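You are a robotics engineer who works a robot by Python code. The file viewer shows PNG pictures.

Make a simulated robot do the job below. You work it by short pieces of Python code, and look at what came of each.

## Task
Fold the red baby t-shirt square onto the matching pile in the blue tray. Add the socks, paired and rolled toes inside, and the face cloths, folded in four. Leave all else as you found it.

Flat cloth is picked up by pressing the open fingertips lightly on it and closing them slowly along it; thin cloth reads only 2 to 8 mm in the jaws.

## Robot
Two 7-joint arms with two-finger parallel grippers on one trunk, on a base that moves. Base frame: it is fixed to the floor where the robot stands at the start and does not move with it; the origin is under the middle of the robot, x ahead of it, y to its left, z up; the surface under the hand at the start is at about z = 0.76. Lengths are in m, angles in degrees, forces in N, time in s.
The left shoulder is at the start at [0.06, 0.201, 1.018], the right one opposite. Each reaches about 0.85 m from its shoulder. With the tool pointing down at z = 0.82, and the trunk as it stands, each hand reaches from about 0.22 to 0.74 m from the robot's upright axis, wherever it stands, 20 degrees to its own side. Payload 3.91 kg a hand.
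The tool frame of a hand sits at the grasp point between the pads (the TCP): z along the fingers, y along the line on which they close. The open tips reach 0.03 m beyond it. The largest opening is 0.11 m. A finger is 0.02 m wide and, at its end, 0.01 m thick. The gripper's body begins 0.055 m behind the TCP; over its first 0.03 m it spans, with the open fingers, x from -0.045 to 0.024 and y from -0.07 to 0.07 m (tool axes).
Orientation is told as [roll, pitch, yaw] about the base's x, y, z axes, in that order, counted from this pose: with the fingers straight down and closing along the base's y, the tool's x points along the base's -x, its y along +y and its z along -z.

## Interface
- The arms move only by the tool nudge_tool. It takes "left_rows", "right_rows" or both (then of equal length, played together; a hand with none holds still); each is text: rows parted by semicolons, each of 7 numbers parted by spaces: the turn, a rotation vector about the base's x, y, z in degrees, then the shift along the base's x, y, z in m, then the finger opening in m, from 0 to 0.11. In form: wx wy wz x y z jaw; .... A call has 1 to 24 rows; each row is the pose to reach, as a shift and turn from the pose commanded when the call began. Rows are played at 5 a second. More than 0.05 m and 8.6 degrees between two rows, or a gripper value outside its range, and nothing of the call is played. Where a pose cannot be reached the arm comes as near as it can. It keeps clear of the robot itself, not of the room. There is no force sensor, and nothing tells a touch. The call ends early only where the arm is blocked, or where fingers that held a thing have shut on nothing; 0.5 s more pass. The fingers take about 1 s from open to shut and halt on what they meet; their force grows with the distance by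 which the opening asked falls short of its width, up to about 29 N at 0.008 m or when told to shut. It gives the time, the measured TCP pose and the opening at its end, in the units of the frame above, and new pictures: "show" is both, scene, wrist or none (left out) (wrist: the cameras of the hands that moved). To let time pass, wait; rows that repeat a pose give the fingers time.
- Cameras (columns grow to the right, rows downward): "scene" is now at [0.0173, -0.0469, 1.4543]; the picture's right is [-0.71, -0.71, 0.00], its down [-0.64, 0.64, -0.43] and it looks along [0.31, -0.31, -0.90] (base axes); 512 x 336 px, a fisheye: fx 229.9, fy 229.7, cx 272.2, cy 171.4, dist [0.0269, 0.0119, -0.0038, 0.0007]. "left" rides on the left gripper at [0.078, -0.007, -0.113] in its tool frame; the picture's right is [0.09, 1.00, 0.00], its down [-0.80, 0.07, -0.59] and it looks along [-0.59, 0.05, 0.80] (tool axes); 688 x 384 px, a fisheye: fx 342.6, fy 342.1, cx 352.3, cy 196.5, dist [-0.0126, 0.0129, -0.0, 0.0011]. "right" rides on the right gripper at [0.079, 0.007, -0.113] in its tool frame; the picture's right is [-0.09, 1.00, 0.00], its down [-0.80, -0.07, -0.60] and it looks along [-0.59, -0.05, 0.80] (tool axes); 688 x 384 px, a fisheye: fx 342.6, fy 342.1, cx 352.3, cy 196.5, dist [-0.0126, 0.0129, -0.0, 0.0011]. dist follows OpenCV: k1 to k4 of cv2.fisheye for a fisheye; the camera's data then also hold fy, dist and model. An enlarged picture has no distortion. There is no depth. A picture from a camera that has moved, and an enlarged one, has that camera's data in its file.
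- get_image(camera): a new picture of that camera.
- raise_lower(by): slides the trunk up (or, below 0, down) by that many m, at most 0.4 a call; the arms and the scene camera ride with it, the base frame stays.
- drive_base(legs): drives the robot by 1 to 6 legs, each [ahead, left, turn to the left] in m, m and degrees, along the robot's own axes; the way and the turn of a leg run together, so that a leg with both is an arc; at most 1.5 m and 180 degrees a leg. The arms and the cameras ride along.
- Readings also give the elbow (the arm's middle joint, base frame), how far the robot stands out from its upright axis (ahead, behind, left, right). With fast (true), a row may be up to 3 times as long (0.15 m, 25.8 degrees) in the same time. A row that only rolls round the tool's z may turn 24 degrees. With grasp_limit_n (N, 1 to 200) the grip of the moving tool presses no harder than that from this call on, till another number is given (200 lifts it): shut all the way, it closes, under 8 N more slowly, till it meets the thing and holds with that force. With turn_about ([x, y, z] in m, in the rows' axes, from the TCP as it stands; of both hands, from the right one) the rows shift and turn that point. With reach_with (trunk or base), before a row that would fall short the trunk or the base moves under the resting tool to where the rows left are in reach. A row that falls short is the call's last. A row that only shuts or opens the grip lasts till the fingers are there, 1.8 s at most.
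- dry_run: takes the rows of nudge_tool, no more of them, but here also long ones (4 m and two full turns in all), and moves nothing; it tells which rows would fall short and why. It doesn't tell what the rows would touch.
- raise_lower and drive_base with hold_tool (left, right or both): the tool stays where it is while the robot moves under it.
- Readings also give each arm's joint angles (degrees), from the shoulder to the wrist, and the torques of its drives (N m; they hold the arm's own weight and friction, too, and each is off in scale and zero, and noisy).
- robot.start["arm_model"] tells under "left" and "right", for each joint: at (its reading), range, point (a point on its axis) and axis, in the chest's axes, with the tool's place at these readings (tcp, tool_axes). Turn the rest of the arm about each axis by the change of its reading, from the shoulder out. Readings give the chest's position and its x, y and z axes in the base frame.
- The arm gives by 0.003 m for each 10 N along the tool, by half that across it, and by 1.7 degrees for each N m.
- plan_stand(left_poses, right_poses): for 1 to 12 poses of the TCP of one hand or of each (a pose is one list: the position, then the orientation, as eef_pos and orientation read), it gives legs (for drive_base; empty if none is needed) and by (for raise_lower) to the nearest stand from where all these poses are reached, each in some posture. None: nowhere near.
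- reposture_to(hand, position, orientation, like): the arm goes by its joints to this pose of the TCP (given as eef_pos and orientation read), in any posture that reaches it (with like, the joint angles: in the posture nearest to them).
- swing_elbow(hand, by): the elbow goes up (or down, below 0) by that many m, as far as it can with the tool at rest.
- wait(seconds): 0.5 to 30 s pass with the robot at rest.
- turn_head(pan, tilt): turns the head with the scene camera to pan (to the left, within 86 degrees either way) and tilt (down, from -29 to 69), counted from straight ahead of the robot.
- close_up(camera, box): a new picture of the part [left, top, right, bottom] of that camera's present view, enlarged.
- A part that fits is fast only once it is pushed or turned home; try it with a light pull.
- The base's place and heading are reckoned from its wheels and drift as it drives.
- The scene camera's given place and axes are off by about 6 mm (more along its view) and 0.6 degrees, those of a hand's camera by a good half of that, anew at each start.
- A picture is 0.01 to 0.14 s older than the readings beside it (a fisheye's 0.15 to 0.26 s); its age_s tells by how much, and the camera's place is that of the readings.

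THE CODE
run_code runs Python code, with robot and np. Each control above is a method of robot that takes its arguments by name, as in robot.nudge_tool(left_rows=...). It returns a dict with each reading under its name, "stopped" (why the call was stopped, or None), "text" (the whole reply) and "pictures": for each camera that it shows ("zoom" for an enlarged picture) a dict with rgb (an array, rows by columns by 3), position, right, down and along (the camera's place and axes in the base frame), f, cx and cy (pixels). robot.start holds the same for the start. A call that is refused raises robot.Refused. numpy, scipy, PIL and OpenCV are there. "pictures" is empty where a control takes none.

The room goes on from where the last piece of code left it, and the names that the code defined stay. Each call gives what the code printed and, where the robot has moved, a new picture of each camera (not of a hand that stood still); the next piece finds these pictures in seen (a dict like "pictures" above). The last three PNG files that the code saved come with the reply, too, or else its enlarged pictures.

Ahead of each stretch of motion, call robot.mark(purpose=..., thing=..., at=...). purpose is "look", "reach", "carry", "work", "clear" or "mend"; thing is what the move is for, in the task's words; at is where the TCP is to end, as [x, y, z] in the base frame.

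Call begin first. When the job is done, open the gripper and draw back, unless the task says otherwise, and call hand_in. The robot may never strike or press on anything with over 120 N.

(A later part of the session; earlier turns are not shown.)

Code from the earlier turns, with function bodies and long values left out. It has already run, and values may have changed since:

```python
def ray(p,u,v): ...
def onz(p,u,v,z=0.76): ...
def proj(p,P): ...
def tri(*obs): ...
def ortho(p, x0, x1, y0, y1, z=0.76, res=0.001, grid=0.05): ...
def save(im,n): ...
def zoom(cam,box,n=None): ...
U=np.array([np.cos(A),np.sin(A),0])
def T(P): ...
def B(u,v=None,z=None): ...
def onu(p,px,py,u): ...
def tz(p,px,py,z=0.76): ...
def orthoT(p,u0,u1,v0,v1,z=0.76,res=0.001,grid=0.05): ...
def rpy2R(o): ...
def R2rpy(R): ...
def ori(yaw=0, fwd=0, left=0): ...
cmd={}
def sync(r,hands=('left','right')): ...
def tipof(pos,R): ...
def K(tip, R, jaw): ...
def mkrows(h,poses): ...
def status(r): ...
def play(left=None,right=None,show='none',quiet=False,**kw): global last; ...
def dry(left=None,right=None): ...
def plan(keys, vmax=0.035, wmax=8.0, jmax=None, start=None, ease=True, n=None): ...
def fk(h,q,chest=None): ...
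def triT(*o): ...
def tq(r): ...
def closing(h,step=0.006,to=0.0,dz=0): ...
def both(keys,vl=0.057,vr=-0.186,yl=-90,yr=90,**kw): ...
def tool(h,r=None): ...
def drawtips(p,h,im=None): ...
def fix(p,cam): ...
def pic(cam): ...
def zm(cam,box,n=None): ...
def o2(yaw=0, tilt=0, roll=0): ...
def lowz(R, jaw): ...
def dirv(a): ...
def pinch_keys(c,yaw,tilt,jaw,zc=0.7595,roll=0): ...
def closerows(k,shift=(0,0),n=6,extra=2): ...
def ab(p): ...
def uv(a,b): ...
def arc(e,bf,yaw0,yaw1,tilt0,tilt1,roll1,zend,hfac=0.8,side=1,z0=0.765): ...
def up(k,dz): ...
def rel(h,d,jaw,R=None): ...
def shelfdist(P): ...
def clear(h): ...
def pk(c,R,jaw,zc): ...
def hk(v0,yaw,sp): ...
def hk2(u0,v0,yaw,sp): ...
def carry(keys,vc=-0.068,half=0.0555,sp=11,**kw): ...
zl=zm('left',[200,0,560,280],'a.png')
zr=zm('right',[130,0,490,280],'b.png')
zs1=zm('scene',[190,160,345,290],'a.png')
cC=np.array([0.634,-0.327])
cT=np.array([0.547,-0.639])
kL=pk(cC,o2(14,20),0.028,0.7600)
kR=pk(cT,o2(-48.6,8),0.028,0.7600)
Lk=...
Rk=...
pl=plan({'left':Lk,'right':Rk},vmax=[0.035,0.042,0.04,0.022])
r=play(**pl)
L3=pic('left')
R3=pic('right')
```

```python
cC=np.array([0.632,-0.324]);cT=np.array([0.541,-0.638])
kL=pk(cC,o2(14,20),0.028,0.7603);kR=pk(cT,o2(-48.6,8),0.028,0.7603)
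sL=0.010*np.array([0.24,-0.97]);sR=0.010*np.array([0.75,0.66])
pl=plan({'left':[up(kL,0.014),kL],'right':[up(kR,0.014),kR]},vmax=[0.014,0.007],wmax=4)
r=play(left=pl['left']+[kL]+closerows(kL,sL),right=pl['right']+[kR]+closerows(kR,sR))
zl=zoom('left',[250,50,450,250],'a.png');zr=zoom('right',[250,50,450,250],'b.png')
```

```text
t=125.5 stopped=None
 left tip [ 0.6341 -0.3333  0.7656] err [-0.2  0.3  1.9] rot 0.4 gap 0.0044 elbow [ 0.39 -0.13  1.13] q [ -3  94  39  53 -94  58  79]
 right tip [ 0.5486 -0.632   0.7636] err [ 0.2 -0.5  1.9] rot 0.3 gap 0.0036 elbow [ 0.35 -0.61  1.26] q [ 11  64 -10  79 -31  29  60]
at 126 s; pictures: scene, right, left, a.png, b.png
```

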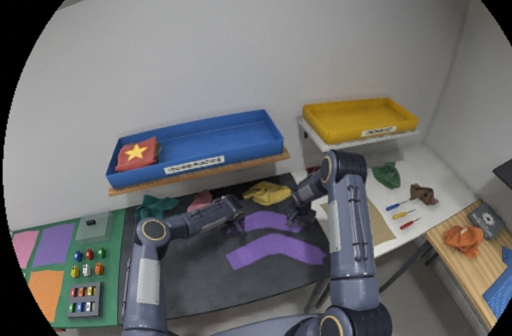

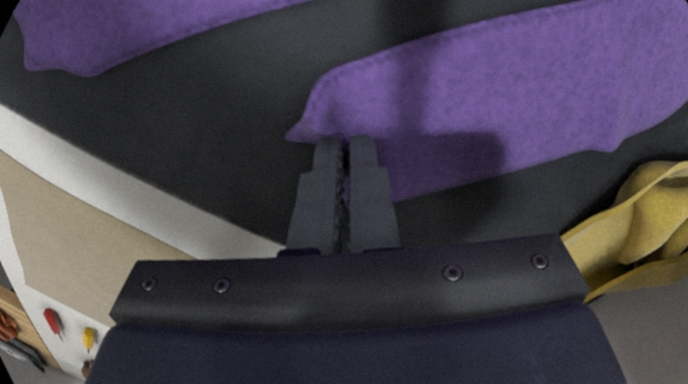

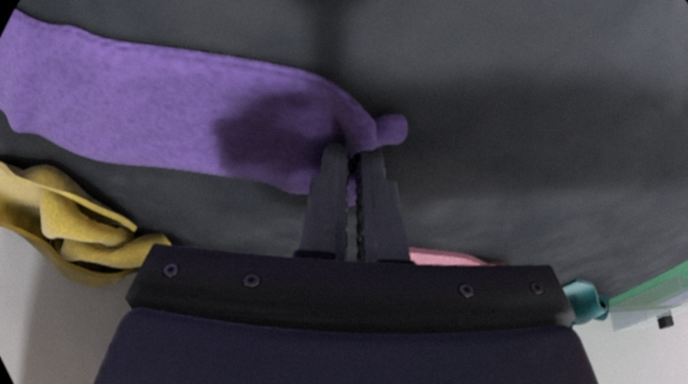

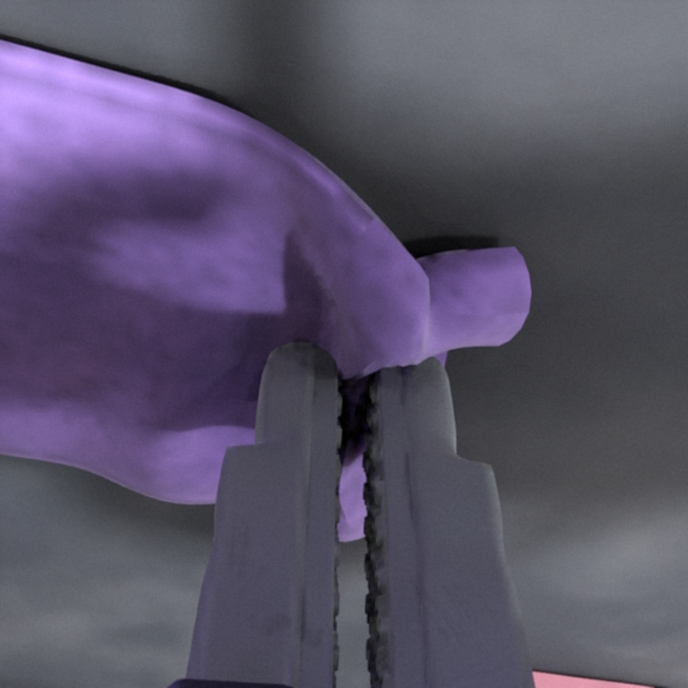

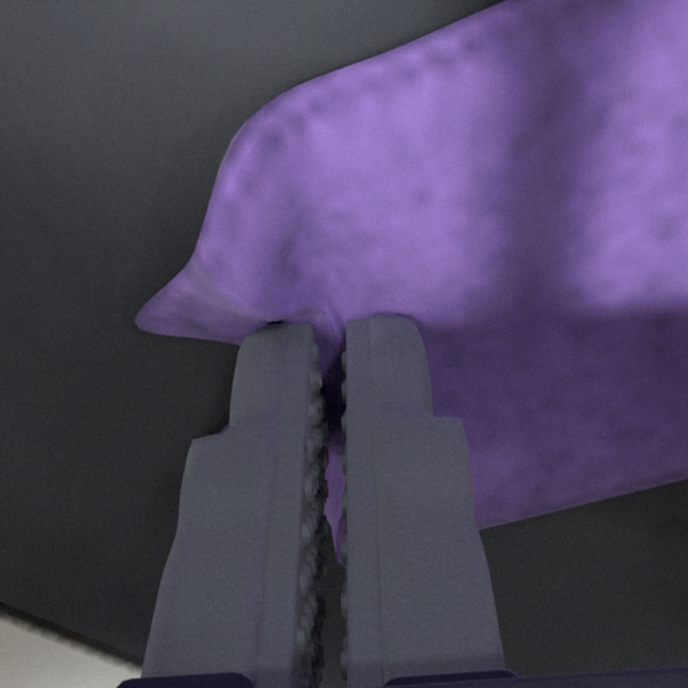

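```python
robot.mark(purpose='carry',thing='socks: one onto the other',at=(cmd['left'][0]-0.156*U).tolist())
G={h:[x if np.isscalar(x) else x.copy() for x in cmd[h]] for h in cmd}
def offs(ks,**kw):
    return plan({h:[[G[h][0]+B(du,dv,dz),G[h][1],0] for du,dv,dz in ks] for h in G},**kw)
pl=offs([(-0.005,-0.002,0.03),(-0.03,-0.012,0.10),(-0.065,-0.022,0.135)],vmax=[0.015,0.02,0.018])
dry(**pl)
r=play(**pl); print(clear('left'),clear('right'))
zs1=zm('scene',[210,180,345,290],'a.png')
zl=zm('left',[0,0,420,260],'b.png');zr=zm('right',[260,0,688,260],'c.png')
```

```text
every row is in reach
t=128.0 stopped=None
 left tip [ 0.5693 -0.3561  0.8995] err [-0.  -0.4  0.8] rot 0.3 gap 0.0044 elbow [ 0.38 -0.1   1.23] q [ -6  76  44  75 -89  70  90]
 right tip [ 0.4843 -0.6532  0.8964] err [ 0.8  0.2 -0.3] rot 0.2 gap 0.0034 elbow [ 0.26 -0.62  1.37] q [  8  39 -11  98 -30  34  55]
0.137 0.171
at 129 s; pictures: scene, right, left, a.png, b.png, c.png
```

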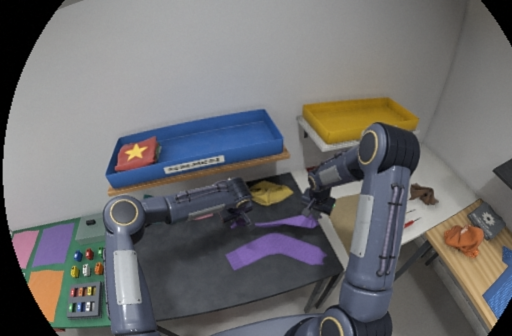

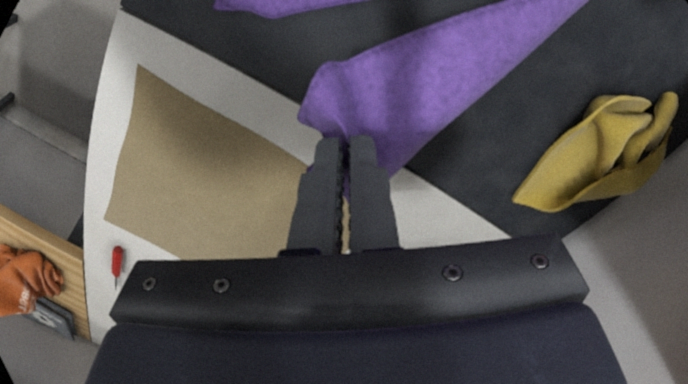

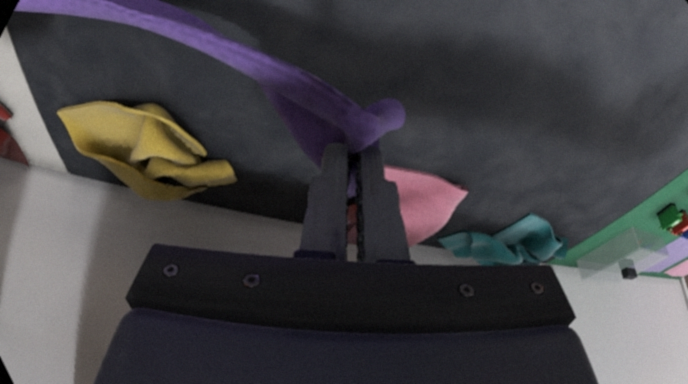

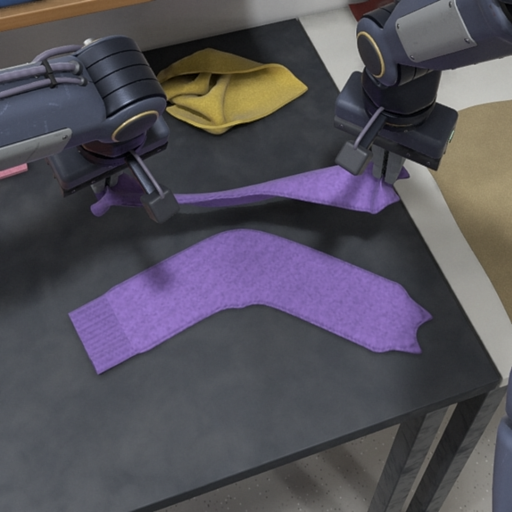

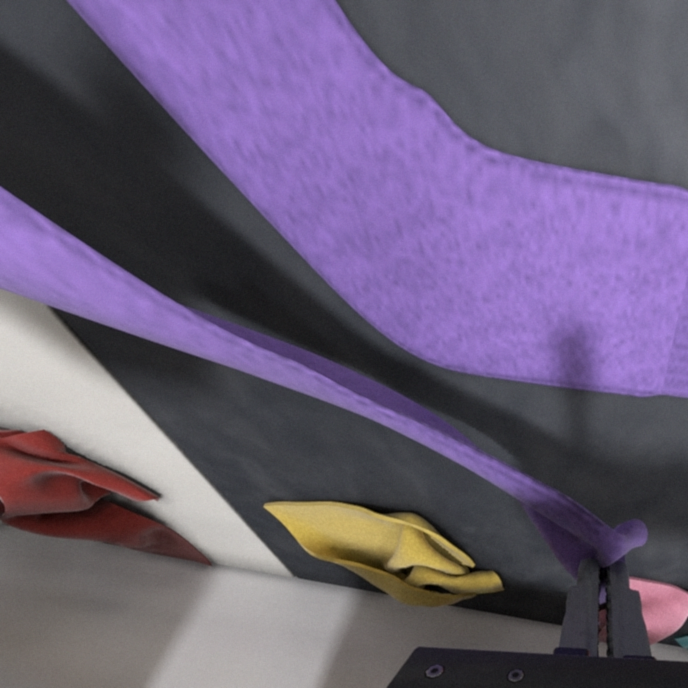

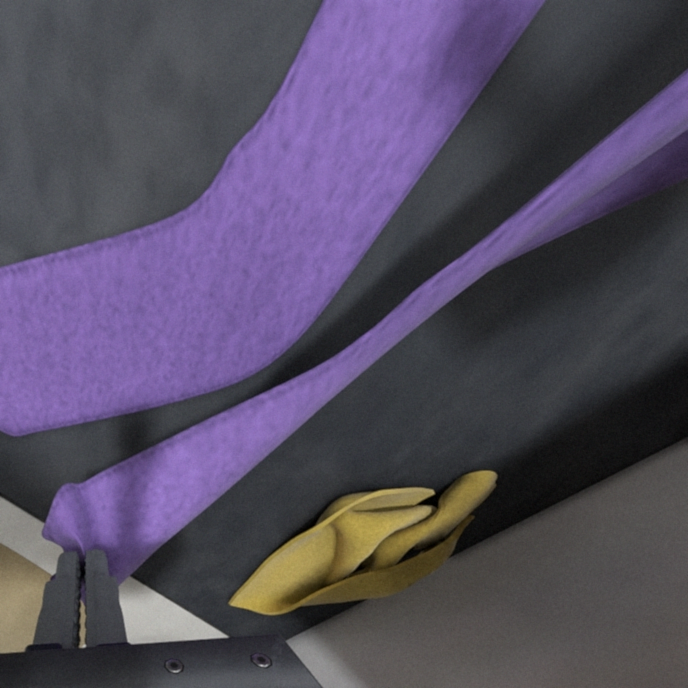

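```python
nn=np.array([0.964,-0.264])
ks=[(-0.156+a*nn[0],0.001+a*nn[1],z) for a,z in [(0.057,0.12),(0.042,0.088),(0.022,0.052),(0.006,0.026),(0,0.012)]]
pl=offs(ks,vmax=0.014)
r=play(**pl)
zs1=zm('scene',[210,190,345,300],'a.png')
zl=zm('left',[0,0,460,260],'b.png');zr=zm('right',[230,0,688,260],'c.png')
```

```text
t=131.4 stopped=None
 left tip [ 0.4782 -0.3327  0.7767] err [-0.1 -0.1  1. ] rot 0.3 gap 0.0044 elbow [ 0.39 -0.1   1.18] q [  -2   84   35   93 -106   61  114]
 right tip [ 0.3925 -0.63    0.7737] err [0.1 0.4 0. ] rot 0.2 gap 0.0034 elbow [ 0.33 -0.57  1.32] q [  2  56 -28 114 -36   2  68]
at 132 s; pictures: scene, right, left, a.png, b.png, c.png
```

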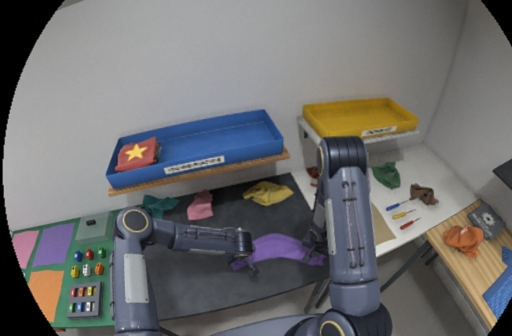

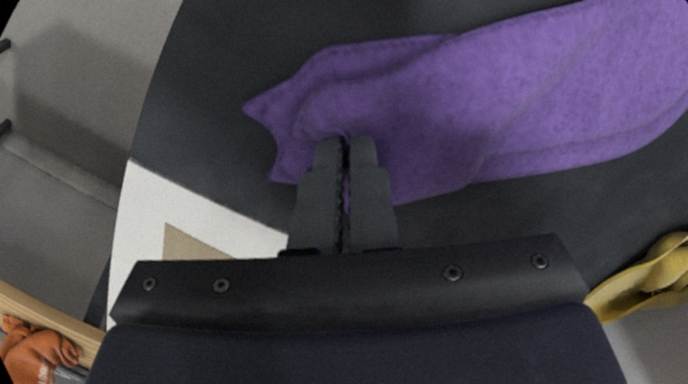

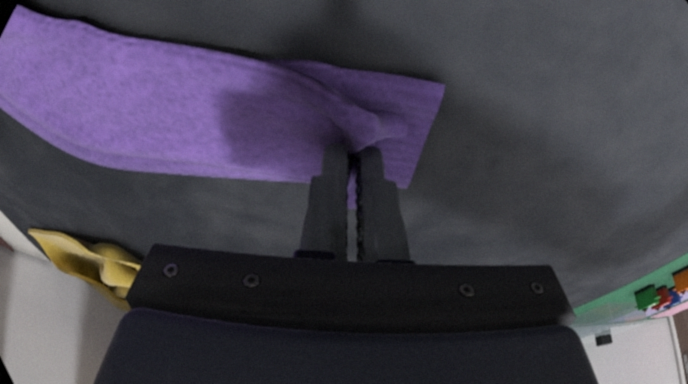

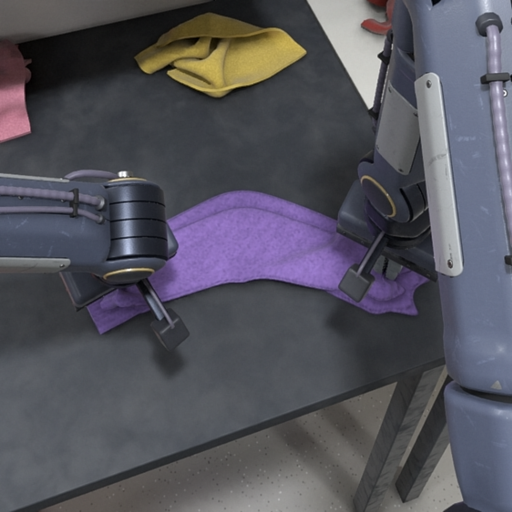

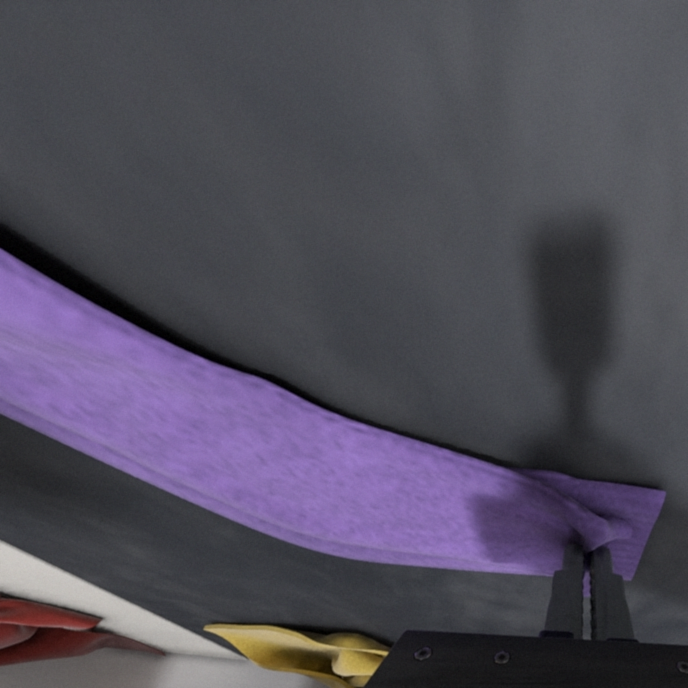

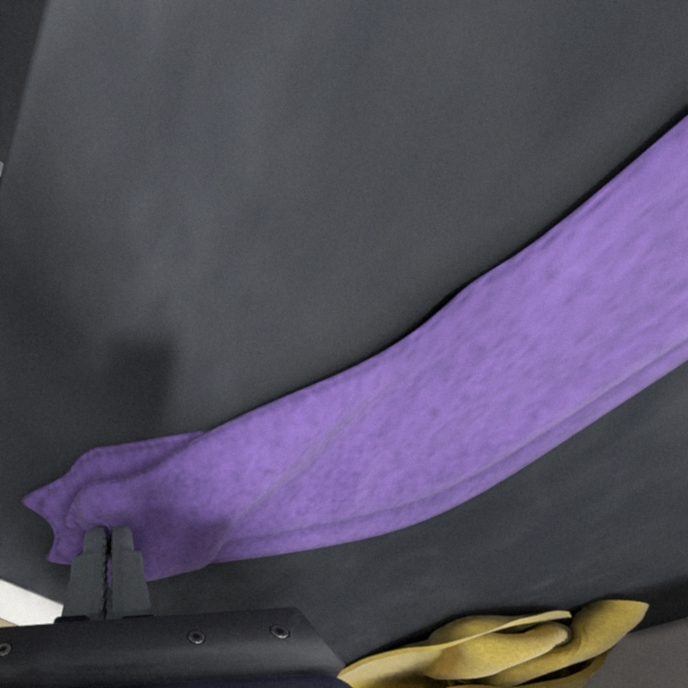

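```python
robot.mark(purpose='clear',thing='socks',at=B(0.38,-0.64,0.83).tolist())
oL=np.array([-0.24,0.97,0]);oR=np.array([-0.75,-0.66,0])
Lk=[rel('left',[0,0,-0.006],0),rel('left',0.007*oL+[0,0,-0.006],0.018),rel('left',0.014*oL+[0,0,-0.005],0.032),rel('left',0.017*oL+[0,0,0.015],0.034),rel('left',0.03*oL+[0,0,0.05],0.034)]
Rk=[rel('right',[0,0,-0.006],0),rel('right',0.007*oR+[0,0,-0.006],0.018),rel('right',0.014*oR+[0,0,-0.005],0.032),rel('right',0.017*oR+[0,0,0.015],0.034),rel('right',0.017*oR+[0,0,0.04],0.04)]
pl=plan({'left':Lk,'right':Rk},vmax=[0.006,0.004,0.004,0.01,0.018],ease=False)
r=play(**pl)
zs1=zm('scene',[210,190,345,300],'a.png')
zl=zm('left',[200,0,460,200],'b.png');zr=zm('right',[250,0,520,200],'c.png')
```

```text
t=134.4 stopped=None
 left tip [ 0.4712 -0.3031  0.8258] err [0.1 0.5 0.1] rot 0.3 gap 0.0352 elbow [ 0.38 -0.06  1.22] q [   1   75   38  101 -103   63  113]
 right tip [ 0.38   -0.6416  0.8138] err [ 0.3 -0.   0.1] rot 0.2 gap 0.0402 elbow [ 0.3  -0.59  1.35] q [  3  46 -27 118 -37   6  64]
at 134 s; pictures: scene, right, left, a.png, b.png, c.png
```

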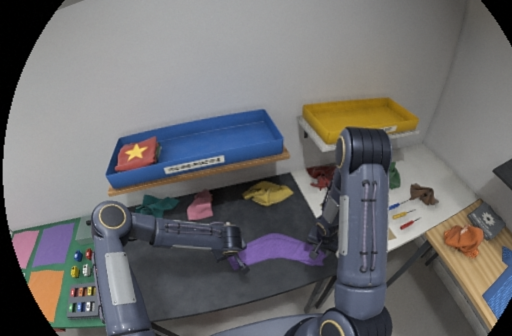

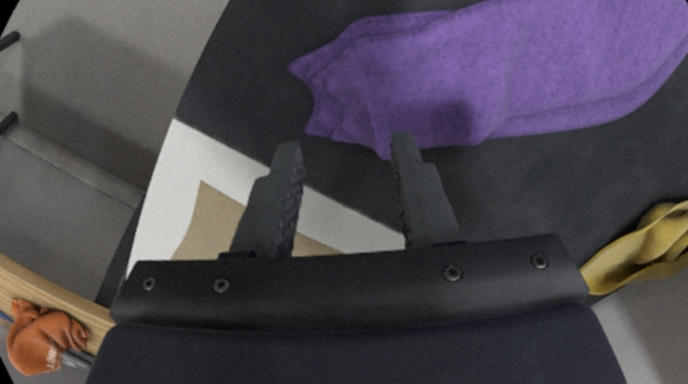

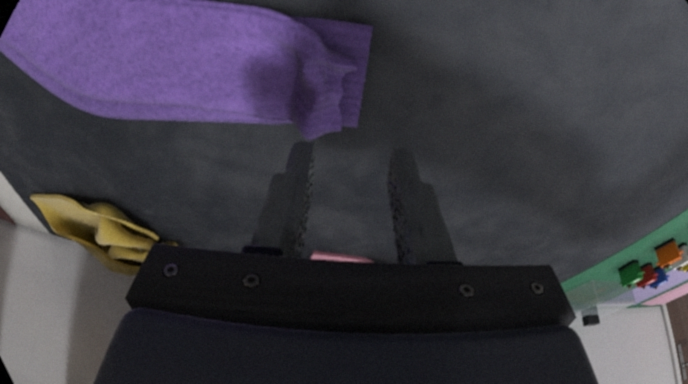

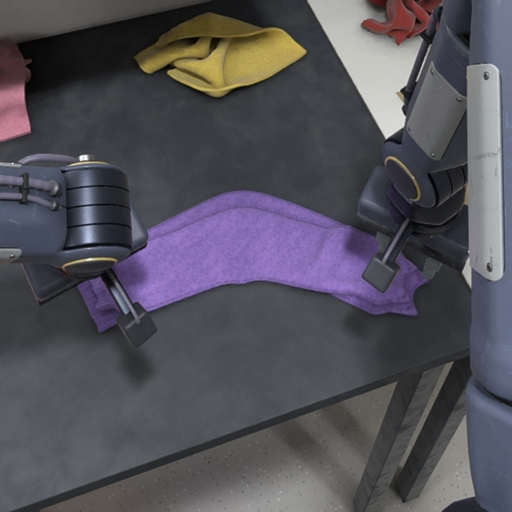

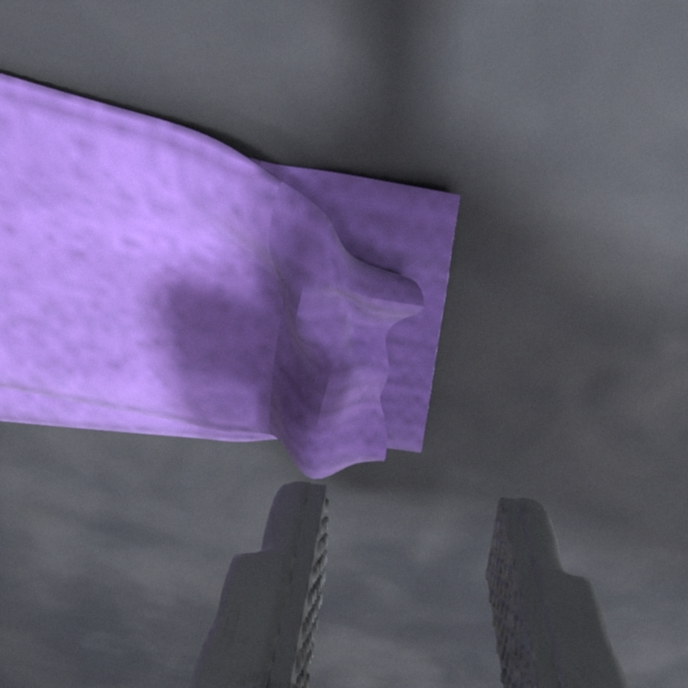

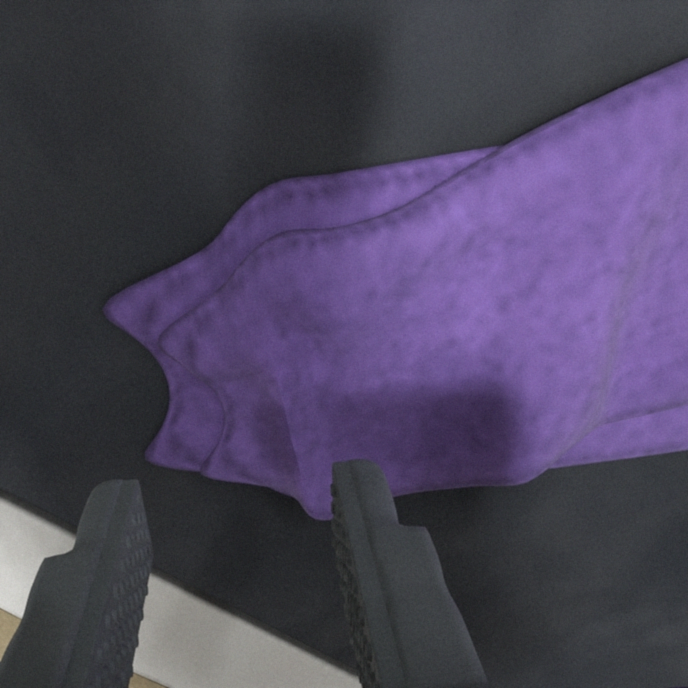

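```python
print('lower notch',tz(zr,168,400,.763),'upper notch',tz(zr,222,415,.768),'horns',tz(zr,105,307,.763),tz(zr,146,458,.763))
print('edges',tz(zr,280,181,.763),tz(zr,500,147,.763),tz(zr,688,60,.765),'|',tz(zr,320,520,.77),tz(zr,545,470,.766),tz(zr,688,452,.763))
save(orthoT(zs1,0.3,0.6,-0.72,-0.26,z=0.767,res=0.0006,grid=0.02),'c.png')
f1=dirv(43)[:2];p0=np.array([0.372,-0.653])
robot.mark(purpose='reach',thing='socks: toes',at=B(*(p0+0.017*f1),0.79).tolist())
kR=pk(p0+0.017*f1,o2(-47,0,5),0.038,0.7600)
pr=plan({'right':[up(kR,0.018),kR]},vmax=[0.016,0.007],wmax=4)['right']+[kR]+closerows(kR,0.014*f1,n=7)
pL=plan({'left':[K((0.46,-0.20,0.87),o2(5,18),0.04),K((0.46,-0.03,0.90),o2(0,18),0.04)]},vmax=0.03)['left']
r=play(left=pL,right=pr)
zr=zm('right',[250,50,500,230],'a.png')
```

```text
lower notch [ 0.3656 -0.654   0.763 ] upper notch [ 0.3787 -0.6466  0.768 ] horns [ 0.339  -0.6414  0.763 ] [ 0.3704 -0.674   0.763 ]
edges [ 0.357 -0.593  0.763] [ 0.3917 -0.5592  0.763 ] [ 0.4096 -0.5265  0.765 ] | [ 0.4232 -0.6575  0.77  ] [ 0.4674 -0.6059  0.766 ] [ 0.4991 -0.5774  0.763 ]
t=137.7 stopped=None
 left tip [ 0.4595 -0.0285  0.9001] err [-0.5  1.4  0.1] rot 0.3 gap 0.0392 elbow [0.21 0.13 1.33] q [ 45  41  41 118 -88  38  58]
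 right tip [ 0.3947 -0.6317  0.7637] err [0.1 0.3 1.5] rot 0.3 gap 0.0062 elbow [ 0.29 -0.68  1.3 ] q [ 24  52  -6 108 -42  12  59]
at 138 s; pictures: scene, right, left, c.png, a.png
```

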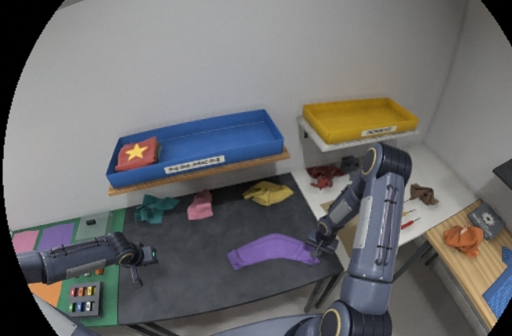

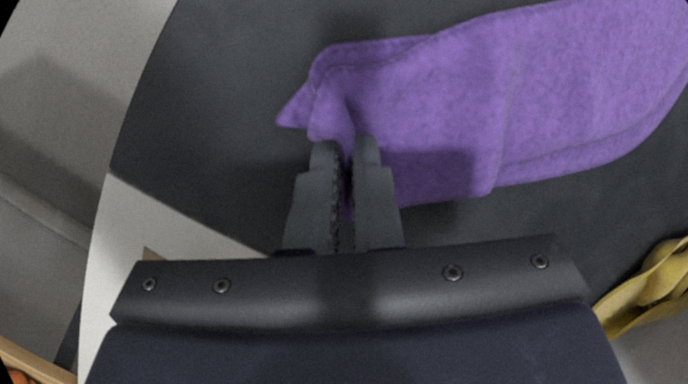

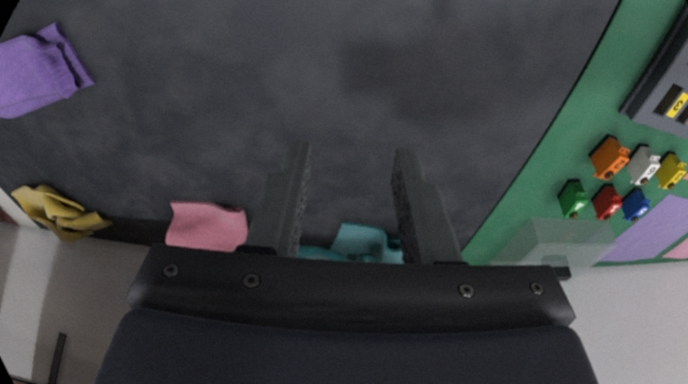

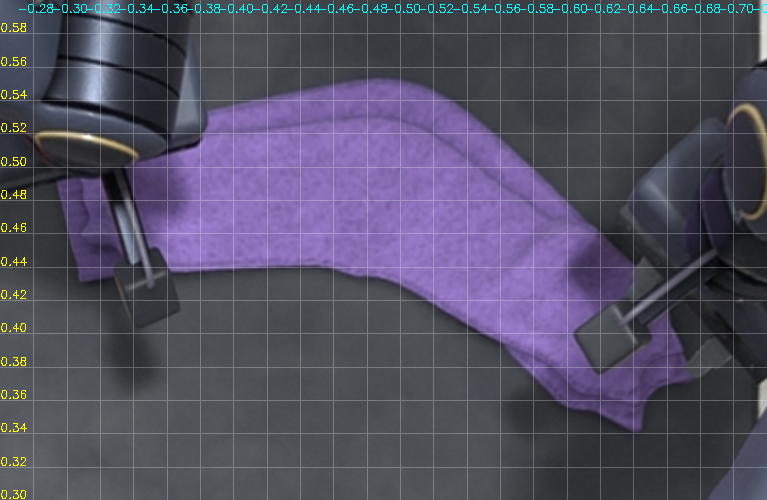

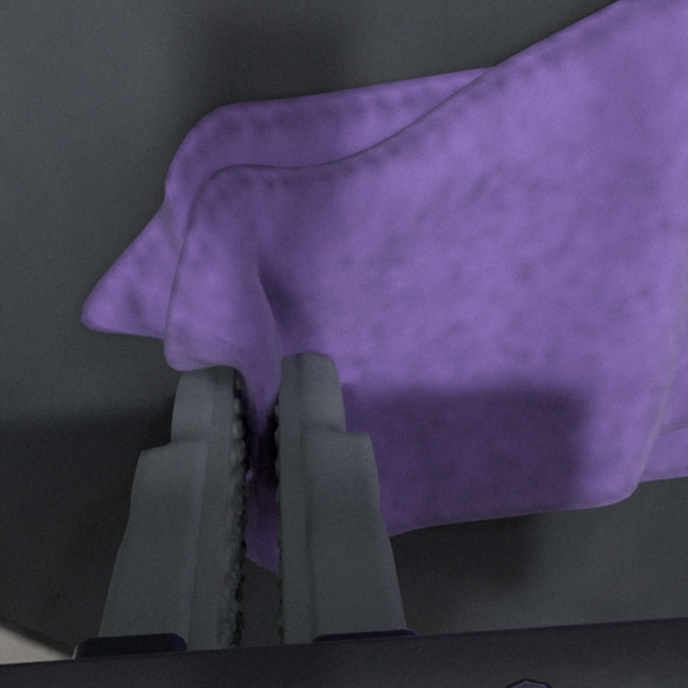

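```python
robot.mark(purpose='work',thing='socks: roll from the toes',at=B(0.45,-0.575,0.80).tolist())
t0_=tipof(cmd['right'][0],cmd['right'][1])[:2]
f2=dirv(50)[:2]
ks=[K((*(t0_+a*f2),z),o2(-47+7*a/0.05,0,ro),0) for a,z,ro in [(0.004,0.778,-4),(0.018,0.795,-20),(0.038,0.796,-36),(0.052,0.784,-46)]]
pl=plan({'right':ks},vmax=0.012); dry(**pl)
r=play(**pl)
zr=zm('right',[220,30,500,230],'a.png')
zs1=zm('scene',[260,210,345,295],'b.png')
```

```text
every row is in reach
t=141.0 stopped=None
 left tip [ 0.4597 -0.0281  0.9   ] err [-0.3  1.8 -0. ] rot 0.2 gap 0.0392 elbow [0.21 0.13 1.33] q [ 45  40  41 118 -88  38  58]
 right tip [ 0.4287 -0.592   0.784 ] err [ 0.6  0.1 -0. ] rot 0.2 gap 0.0048 elbow [ 0.38 -0.49  1.22] q [ -7  78 -16  74 -38  71  70]
at 141 s; pictures: scene, right, a.png, b.png
```

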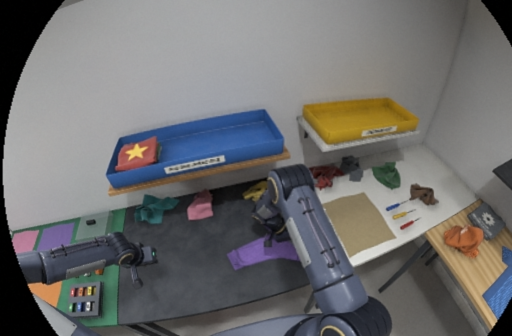

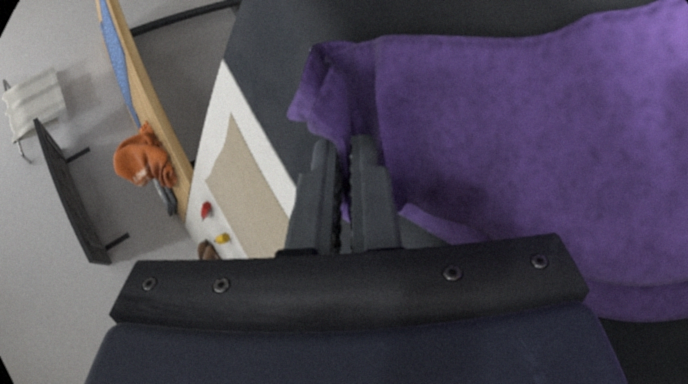

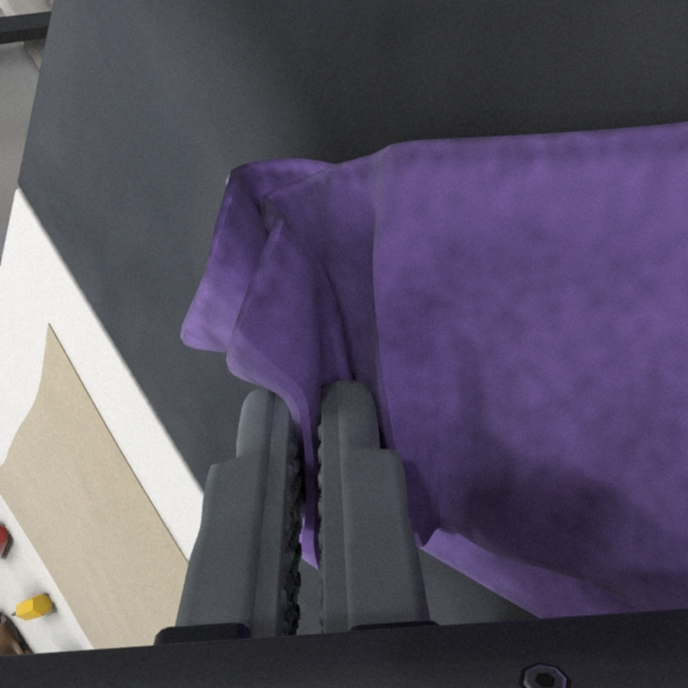

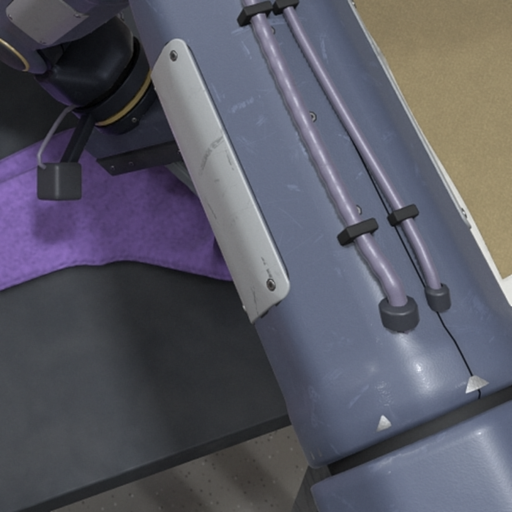

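```python
for p_ in [(232,175),(270,160),(335,163),(390,145),(688,124)]: print(p_,tz(zr,*p_,.763),tz(zr,*p_,.775))
for z in (.78,.79,.80): print(z,tz(zr,182,340,z),tz(zr,228,362,z))
print(T(zr['position']))
zl=zm('left',[0,0,160,160],'b.png')
```

```text
(232, 175) [ 0.3679 -0.5981  0.763 ] [ 0.3753 -0.5831  0.775 ]
(270, 160) [ 0.3741 -0.5837  0.763 ] [ 0.3809 -0.5702  0.775 ]
(335, 163) [ 0.3867 -0.567   0.763 ] [ 0.3921 -0.5553  0.775 ]
(390, 145) [ 0.3931 -0.5525  0.763 ] [ 0.3979 -0.5424  0.775 ]
(688, 124) [ 0.4236 -0.5064  0.763 ] [ 0.4251 -0.5012  0.775 ]
0.78 [ 0.391  -0.6307  0.78  ] [ 0.4045 -0.6159  0.78  ]
0.79 [ 0.3959 -0.6125  0.79  ] [ 0.4079 -0.5993  0.79  ]
0.8 [ 0.4008 -0.5943  0.8   ] [ 0.4114 -0.5826  0.8   ]
[ 0.4377 -0.4576  0.8752]
at 141 s; pictures: b.png
```

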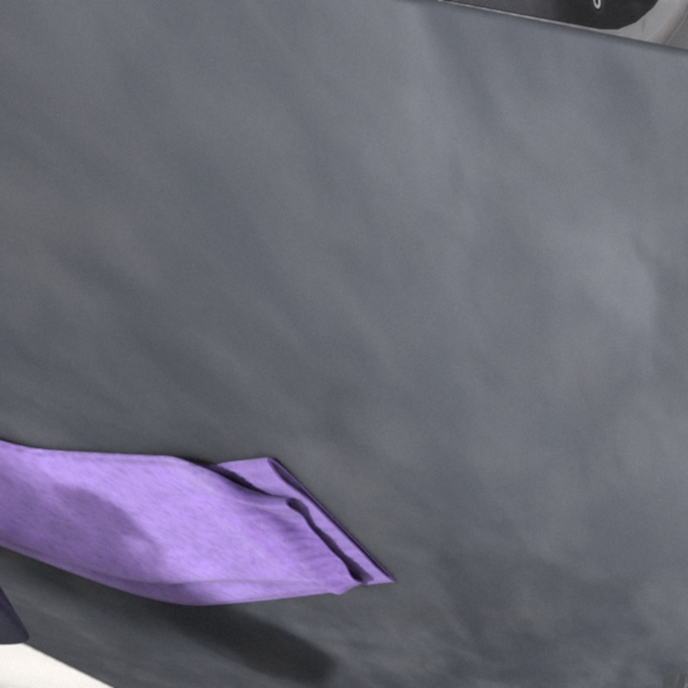

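```python
ks=[K((*(t0_+a*f2),z),o2(-40,0,ro),0) for a,z,ro in [(0.064,0.788,-46),(0.076,0.782,-46)]]
pl=plan({'right':ks},vmax=0.008)
r=play(**pl)
zr=zm('right',[220,30,500,230],'a.png')
```

```text
t=142.3 stopped=None
 left tip [ 0.4597 -0.0281  0.8999] err [-0.3  1.8 -0.1] rot 0.2 gap 0.0392 elbow [0.21 0.13 1.33] q [ 45  40  41 118 -88  38  58]
 right tip [ 0.4444 -0.5733  0.7819] err [ 0.8  0.4 -0.1] rot 0.4 gap 0.0048 elbow [ 0.38 -0.48  1.21] q [ -8  80 -16  69 -36  74  69]
at 142 s; pictures: scene, right, a.png
```

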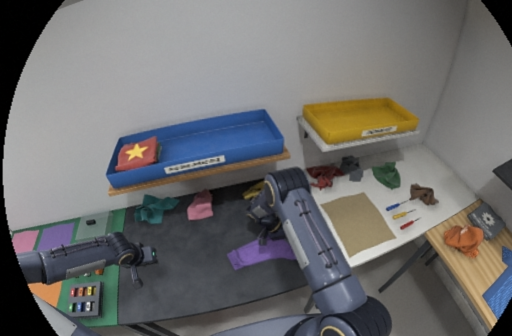

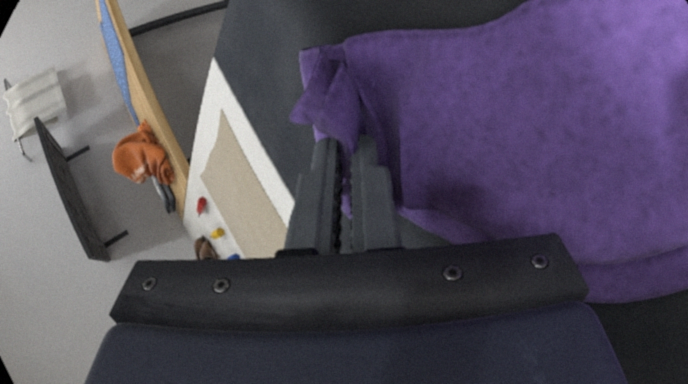

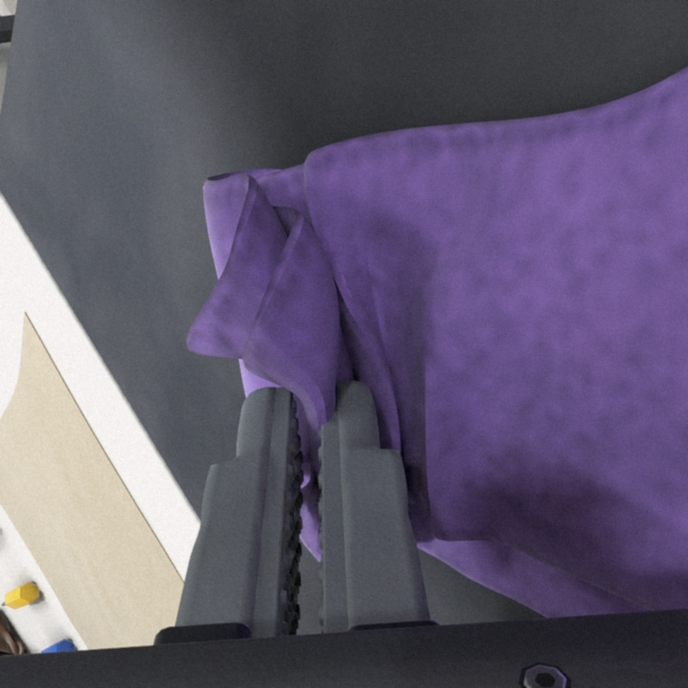

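```python
def release_lean(h,jaw=0.022,back=0.03):
    p,R,j=cmd[h]; t=tipof(p,R); y=T(R[:,1]); z=T(R[:,2]); y=y if y[2]>0 else -y
    return [K(t+y*(jaw/2-0.002)*0.6,R,jaw*0.6),K(t+y*(jaw/2-0.002),R,jaw),K(t+y*(jaw/2)-z*back,R,jaw+0.004)]
ks=release_lean('right')+[K((*(t0_+0.07*f2),0.825),o2(-40,0,-22),0.034),K((*(t0_+0.04*f2),0.81),o2(-40,0,8),0.04)]
pl=plan({'right':ks},vmax=[0.004,0.003,0.012,0.02,0.02])
r=play(**pl)
zr=zm('right',[220,10,500,230],'a.png')
zs1=zm('scene',[260,210,345,295],'b.png')
save(orthoT(pic('right'),0.35,0.58,-0.68,-0.45,z=0.772,res=0.0004,grid=0.02),'c.png')
```

```text
t=145.5 stopped=None
 left tip [ 0.4598 -0.0285  0.9   ] err [-0.2  1.3 -0. ] rot 0.3 gap 0.0392 elbow [0.21 0.13 1.33] q [ 45  41  41 118 -88  38  58]
 right tip [ 0.4209 -0.6013  0.8096] err [ 0.6  0.1 -0.4] rot 0.3 gap 0.0408 elbow [ 0.28 -0.67  1.33] q [ 22  46  -1 109 -35  18  48]
at 146 s; pictures: scene, right, a.png, b.png, c.png
```

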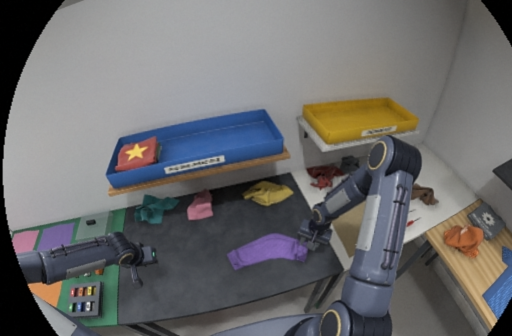

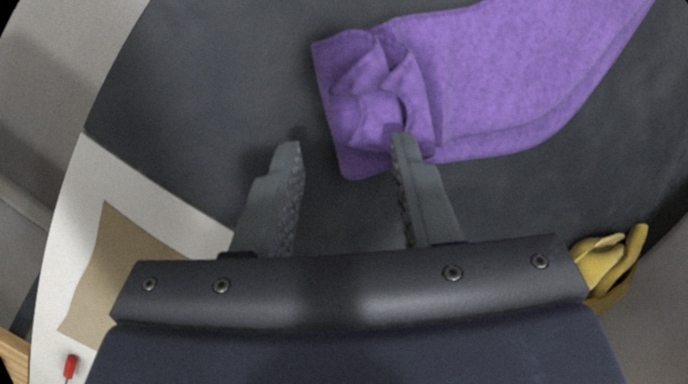

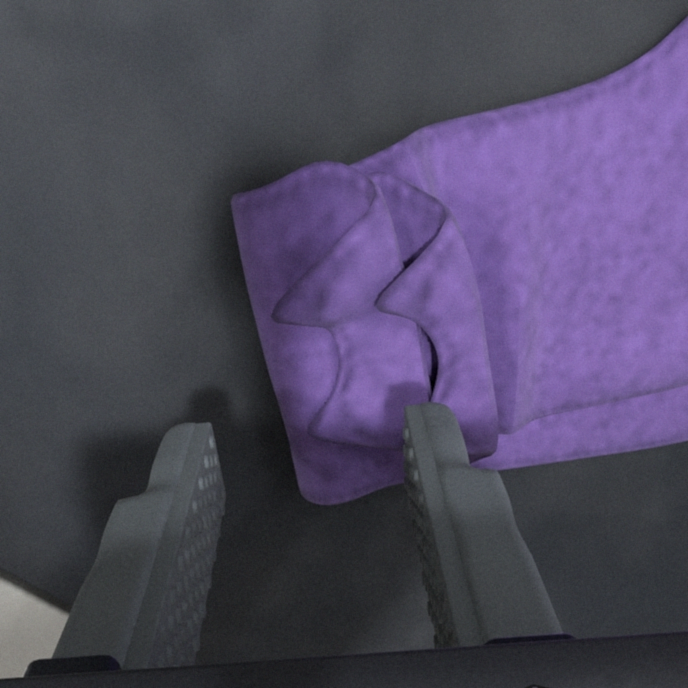

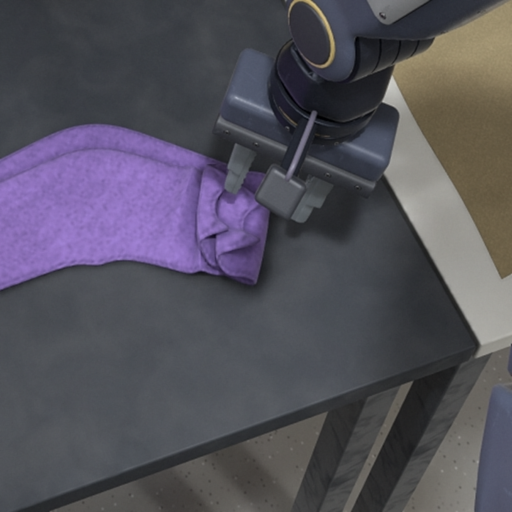

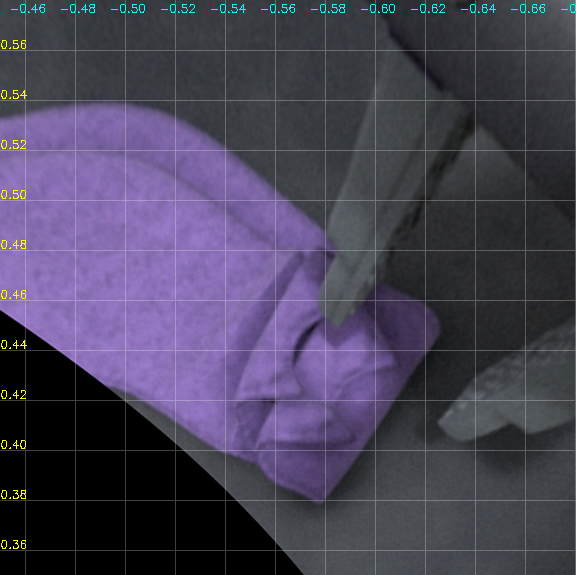

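```python
def nosepinch(h,nose,ang,bite=0.03,gapb=0.006,roll=12,zc=0.7603,n=7,sgn=1,hover=0.022):
    f=dirv(ang)[:2]; jaw=(bite+gapb)/np.cos(np.radians(roll))
    R=o2(ang-90*sgn,0,roll*sgn); c=np.array(nose)+f*(bite-gapb)/2
    k=pk(c,R,jaw,zc); y=R[:,1]*sgn
    rows=plan({h:[up(k,hover),k]},vmax=[0.016,0.008],wmax=6)[h]+[k]
    sh=y*(jaw/2-0.005)
    rows+=[[k[0]+sh*min(1,(i+1)/n),R,jaw*max(0,1-(i+1)/n)] for i in range(n+2)]
    return rows
r=play(right=nosepinch('right',(0.415,-0.6025),57))
zr=zm('right',[220,30,500,230],'a.png')
zs1=zm('scene',[260,210,345,295],'b.png')
```

```text
t=148.8 stopped=None
 left tip [ 0.4597 -0.0286  0.9001] err [-0.3  1.2  0.1] rot 0.3 gap 0.0392 elbow [0.21 0.13 1.33] q [ 45  41  41 118 -88  38  58]
 right tip [ 0.429  -0.5821  0.769 ] err [ 0.3 -0.6  0.8] rot 0.2 gap 0.0082 elbow [ 0.29 -0.68  1.29] q [ 26  53   2 106 -37  13  41]
at 149 s; pictures: scene, right, a.png, b.png
```

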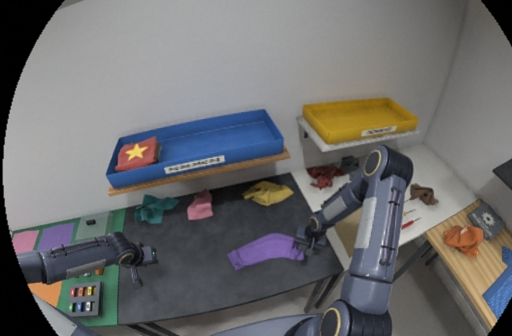

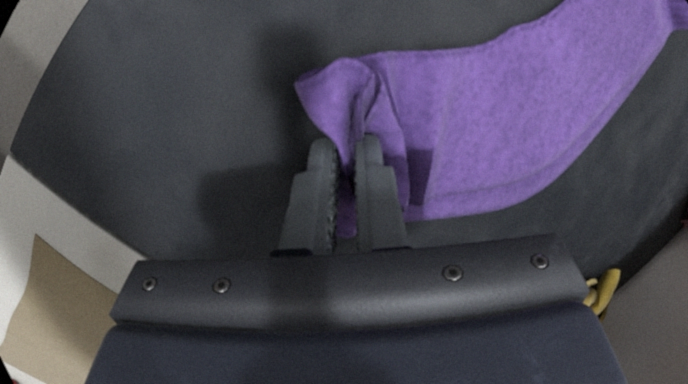

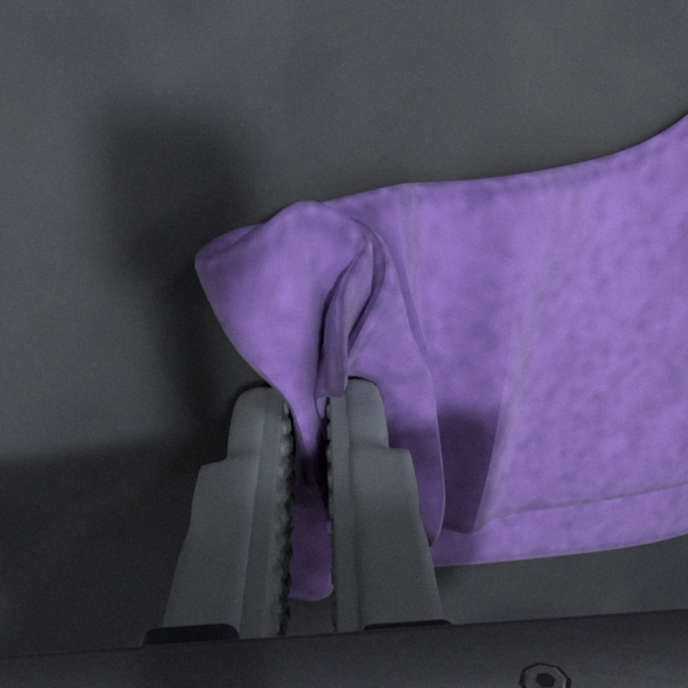

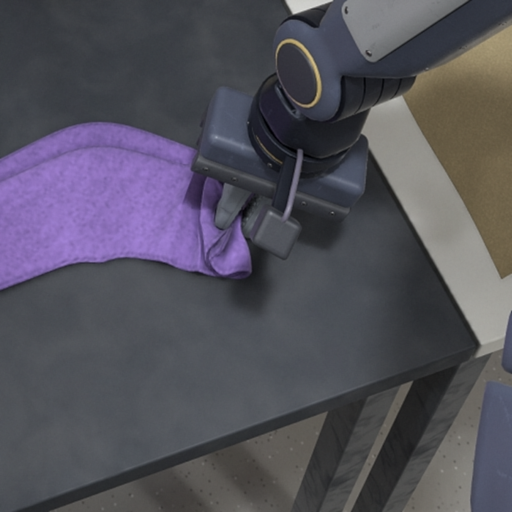

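```python
def flip(h,ang0,ang1,trav,hgt,zend,lean=-46,roll0=12,sgn=1):
    t0=tipof(cmd[h][0],cmd[h][1]);f=dirv((ang0+ang1)/2)[:2];ks=[]
    for a,hh,w in [(0.08,0.45,0.18),(0.35,0.95,0.45),(0.7,0.9,0.78),(1.0,0.0,1.0)]:
        z=t0[2]+(zend-t0[2])*a+hh*hgt
        ks.append(K((*(t0[:2]+a*trav*f),z),o2(ang0+(ang1-ang0)*w-90*sgn,0,sgn*(roll0+(lean-roll0)*w)),0))
    return plan({h:ks},vmax=0.013)[h]
pr=flip('right',57,66,0.056,0.022,0.787); dry(right=pr)
r=play(right=pr)
zr=zm('right',[220,20,500,230],'a.png')
```

```text
every row is in reach
t=151.2 stopped=None
 left tip [ 0.4597 -0.0279  0.8999] err [-0.3  2.  -0.1] rot 0.2 gap 0.0392 elbow [0.21 0.13 1.33] q [ 45  41  41 118 -88  38  59]
 right tip [ 0.4561 -0.5318  0.7867] err [ 0.6  0.5 -0.3] rot 0.2 gap 0.0076 elbow [ 0.37 -0.42  1.22] q [-18  82 -19  74 -38  68  65]
at 151 s; pictures: scene, right, a.png
```

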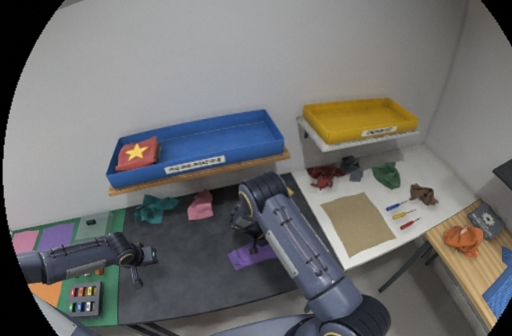

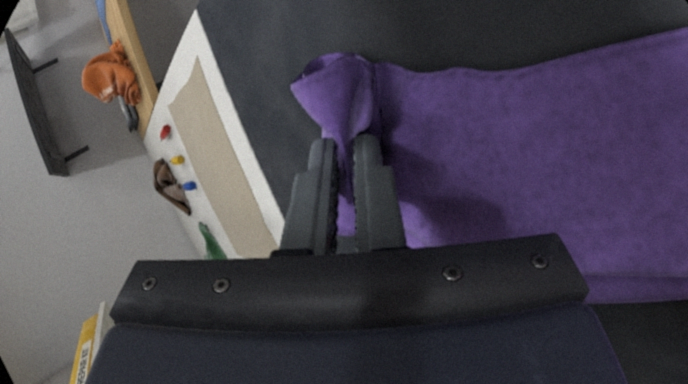

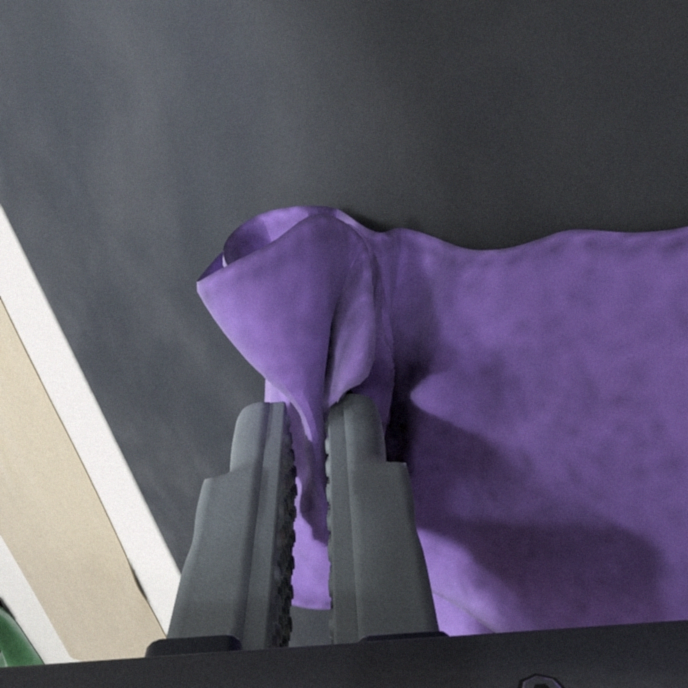

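```python
t1=tipof(cmd['right'][0],cmd['right'][1])[:2];f3=dirv(66)[:2]
ks=release_lean('right',jaw=0.02)+[K((*(t1+0.0*f3),0.832),o2(-24,0,-22),0.034),K((*(t1-0.03*f3),0.818),o2(-24,0,10),0.04)]
pl=plan({'right':ks},vmax=[0.004,0.003,0.012,0.02,0.02])
r=play(**pl)
zr=zm('right',[220,10,500,230],'a.png')
zs1=zm('scene',[245,210,330,295],'b.png')
save(orthoT(pic('right'),0.35,0.58,-0.64,-0.41,z=0.775,res=0.0004,grid=0.02),'c.png')
```

```text
t=154.3 stopped=None
 left tip [ 0.4596 -0.0285  0.9001] err [-0.4  1.4  0.1] rot 0.2 gap 0.0392 elbow [0.21 0.13 1.33] q [ 45  41  41 118 -88  38  58]
 right tip [ 0.4435 -0.5593  0.8179] err [ 0.4  0.4 -0. ] rot 0.3 gap 0.0394 elbow [ 0.29 -0.66  1.32] q [ 20  48   3 106 -31  22  33]
at 154 s; pictures: scene, right, a.png, b.png, c.png
```

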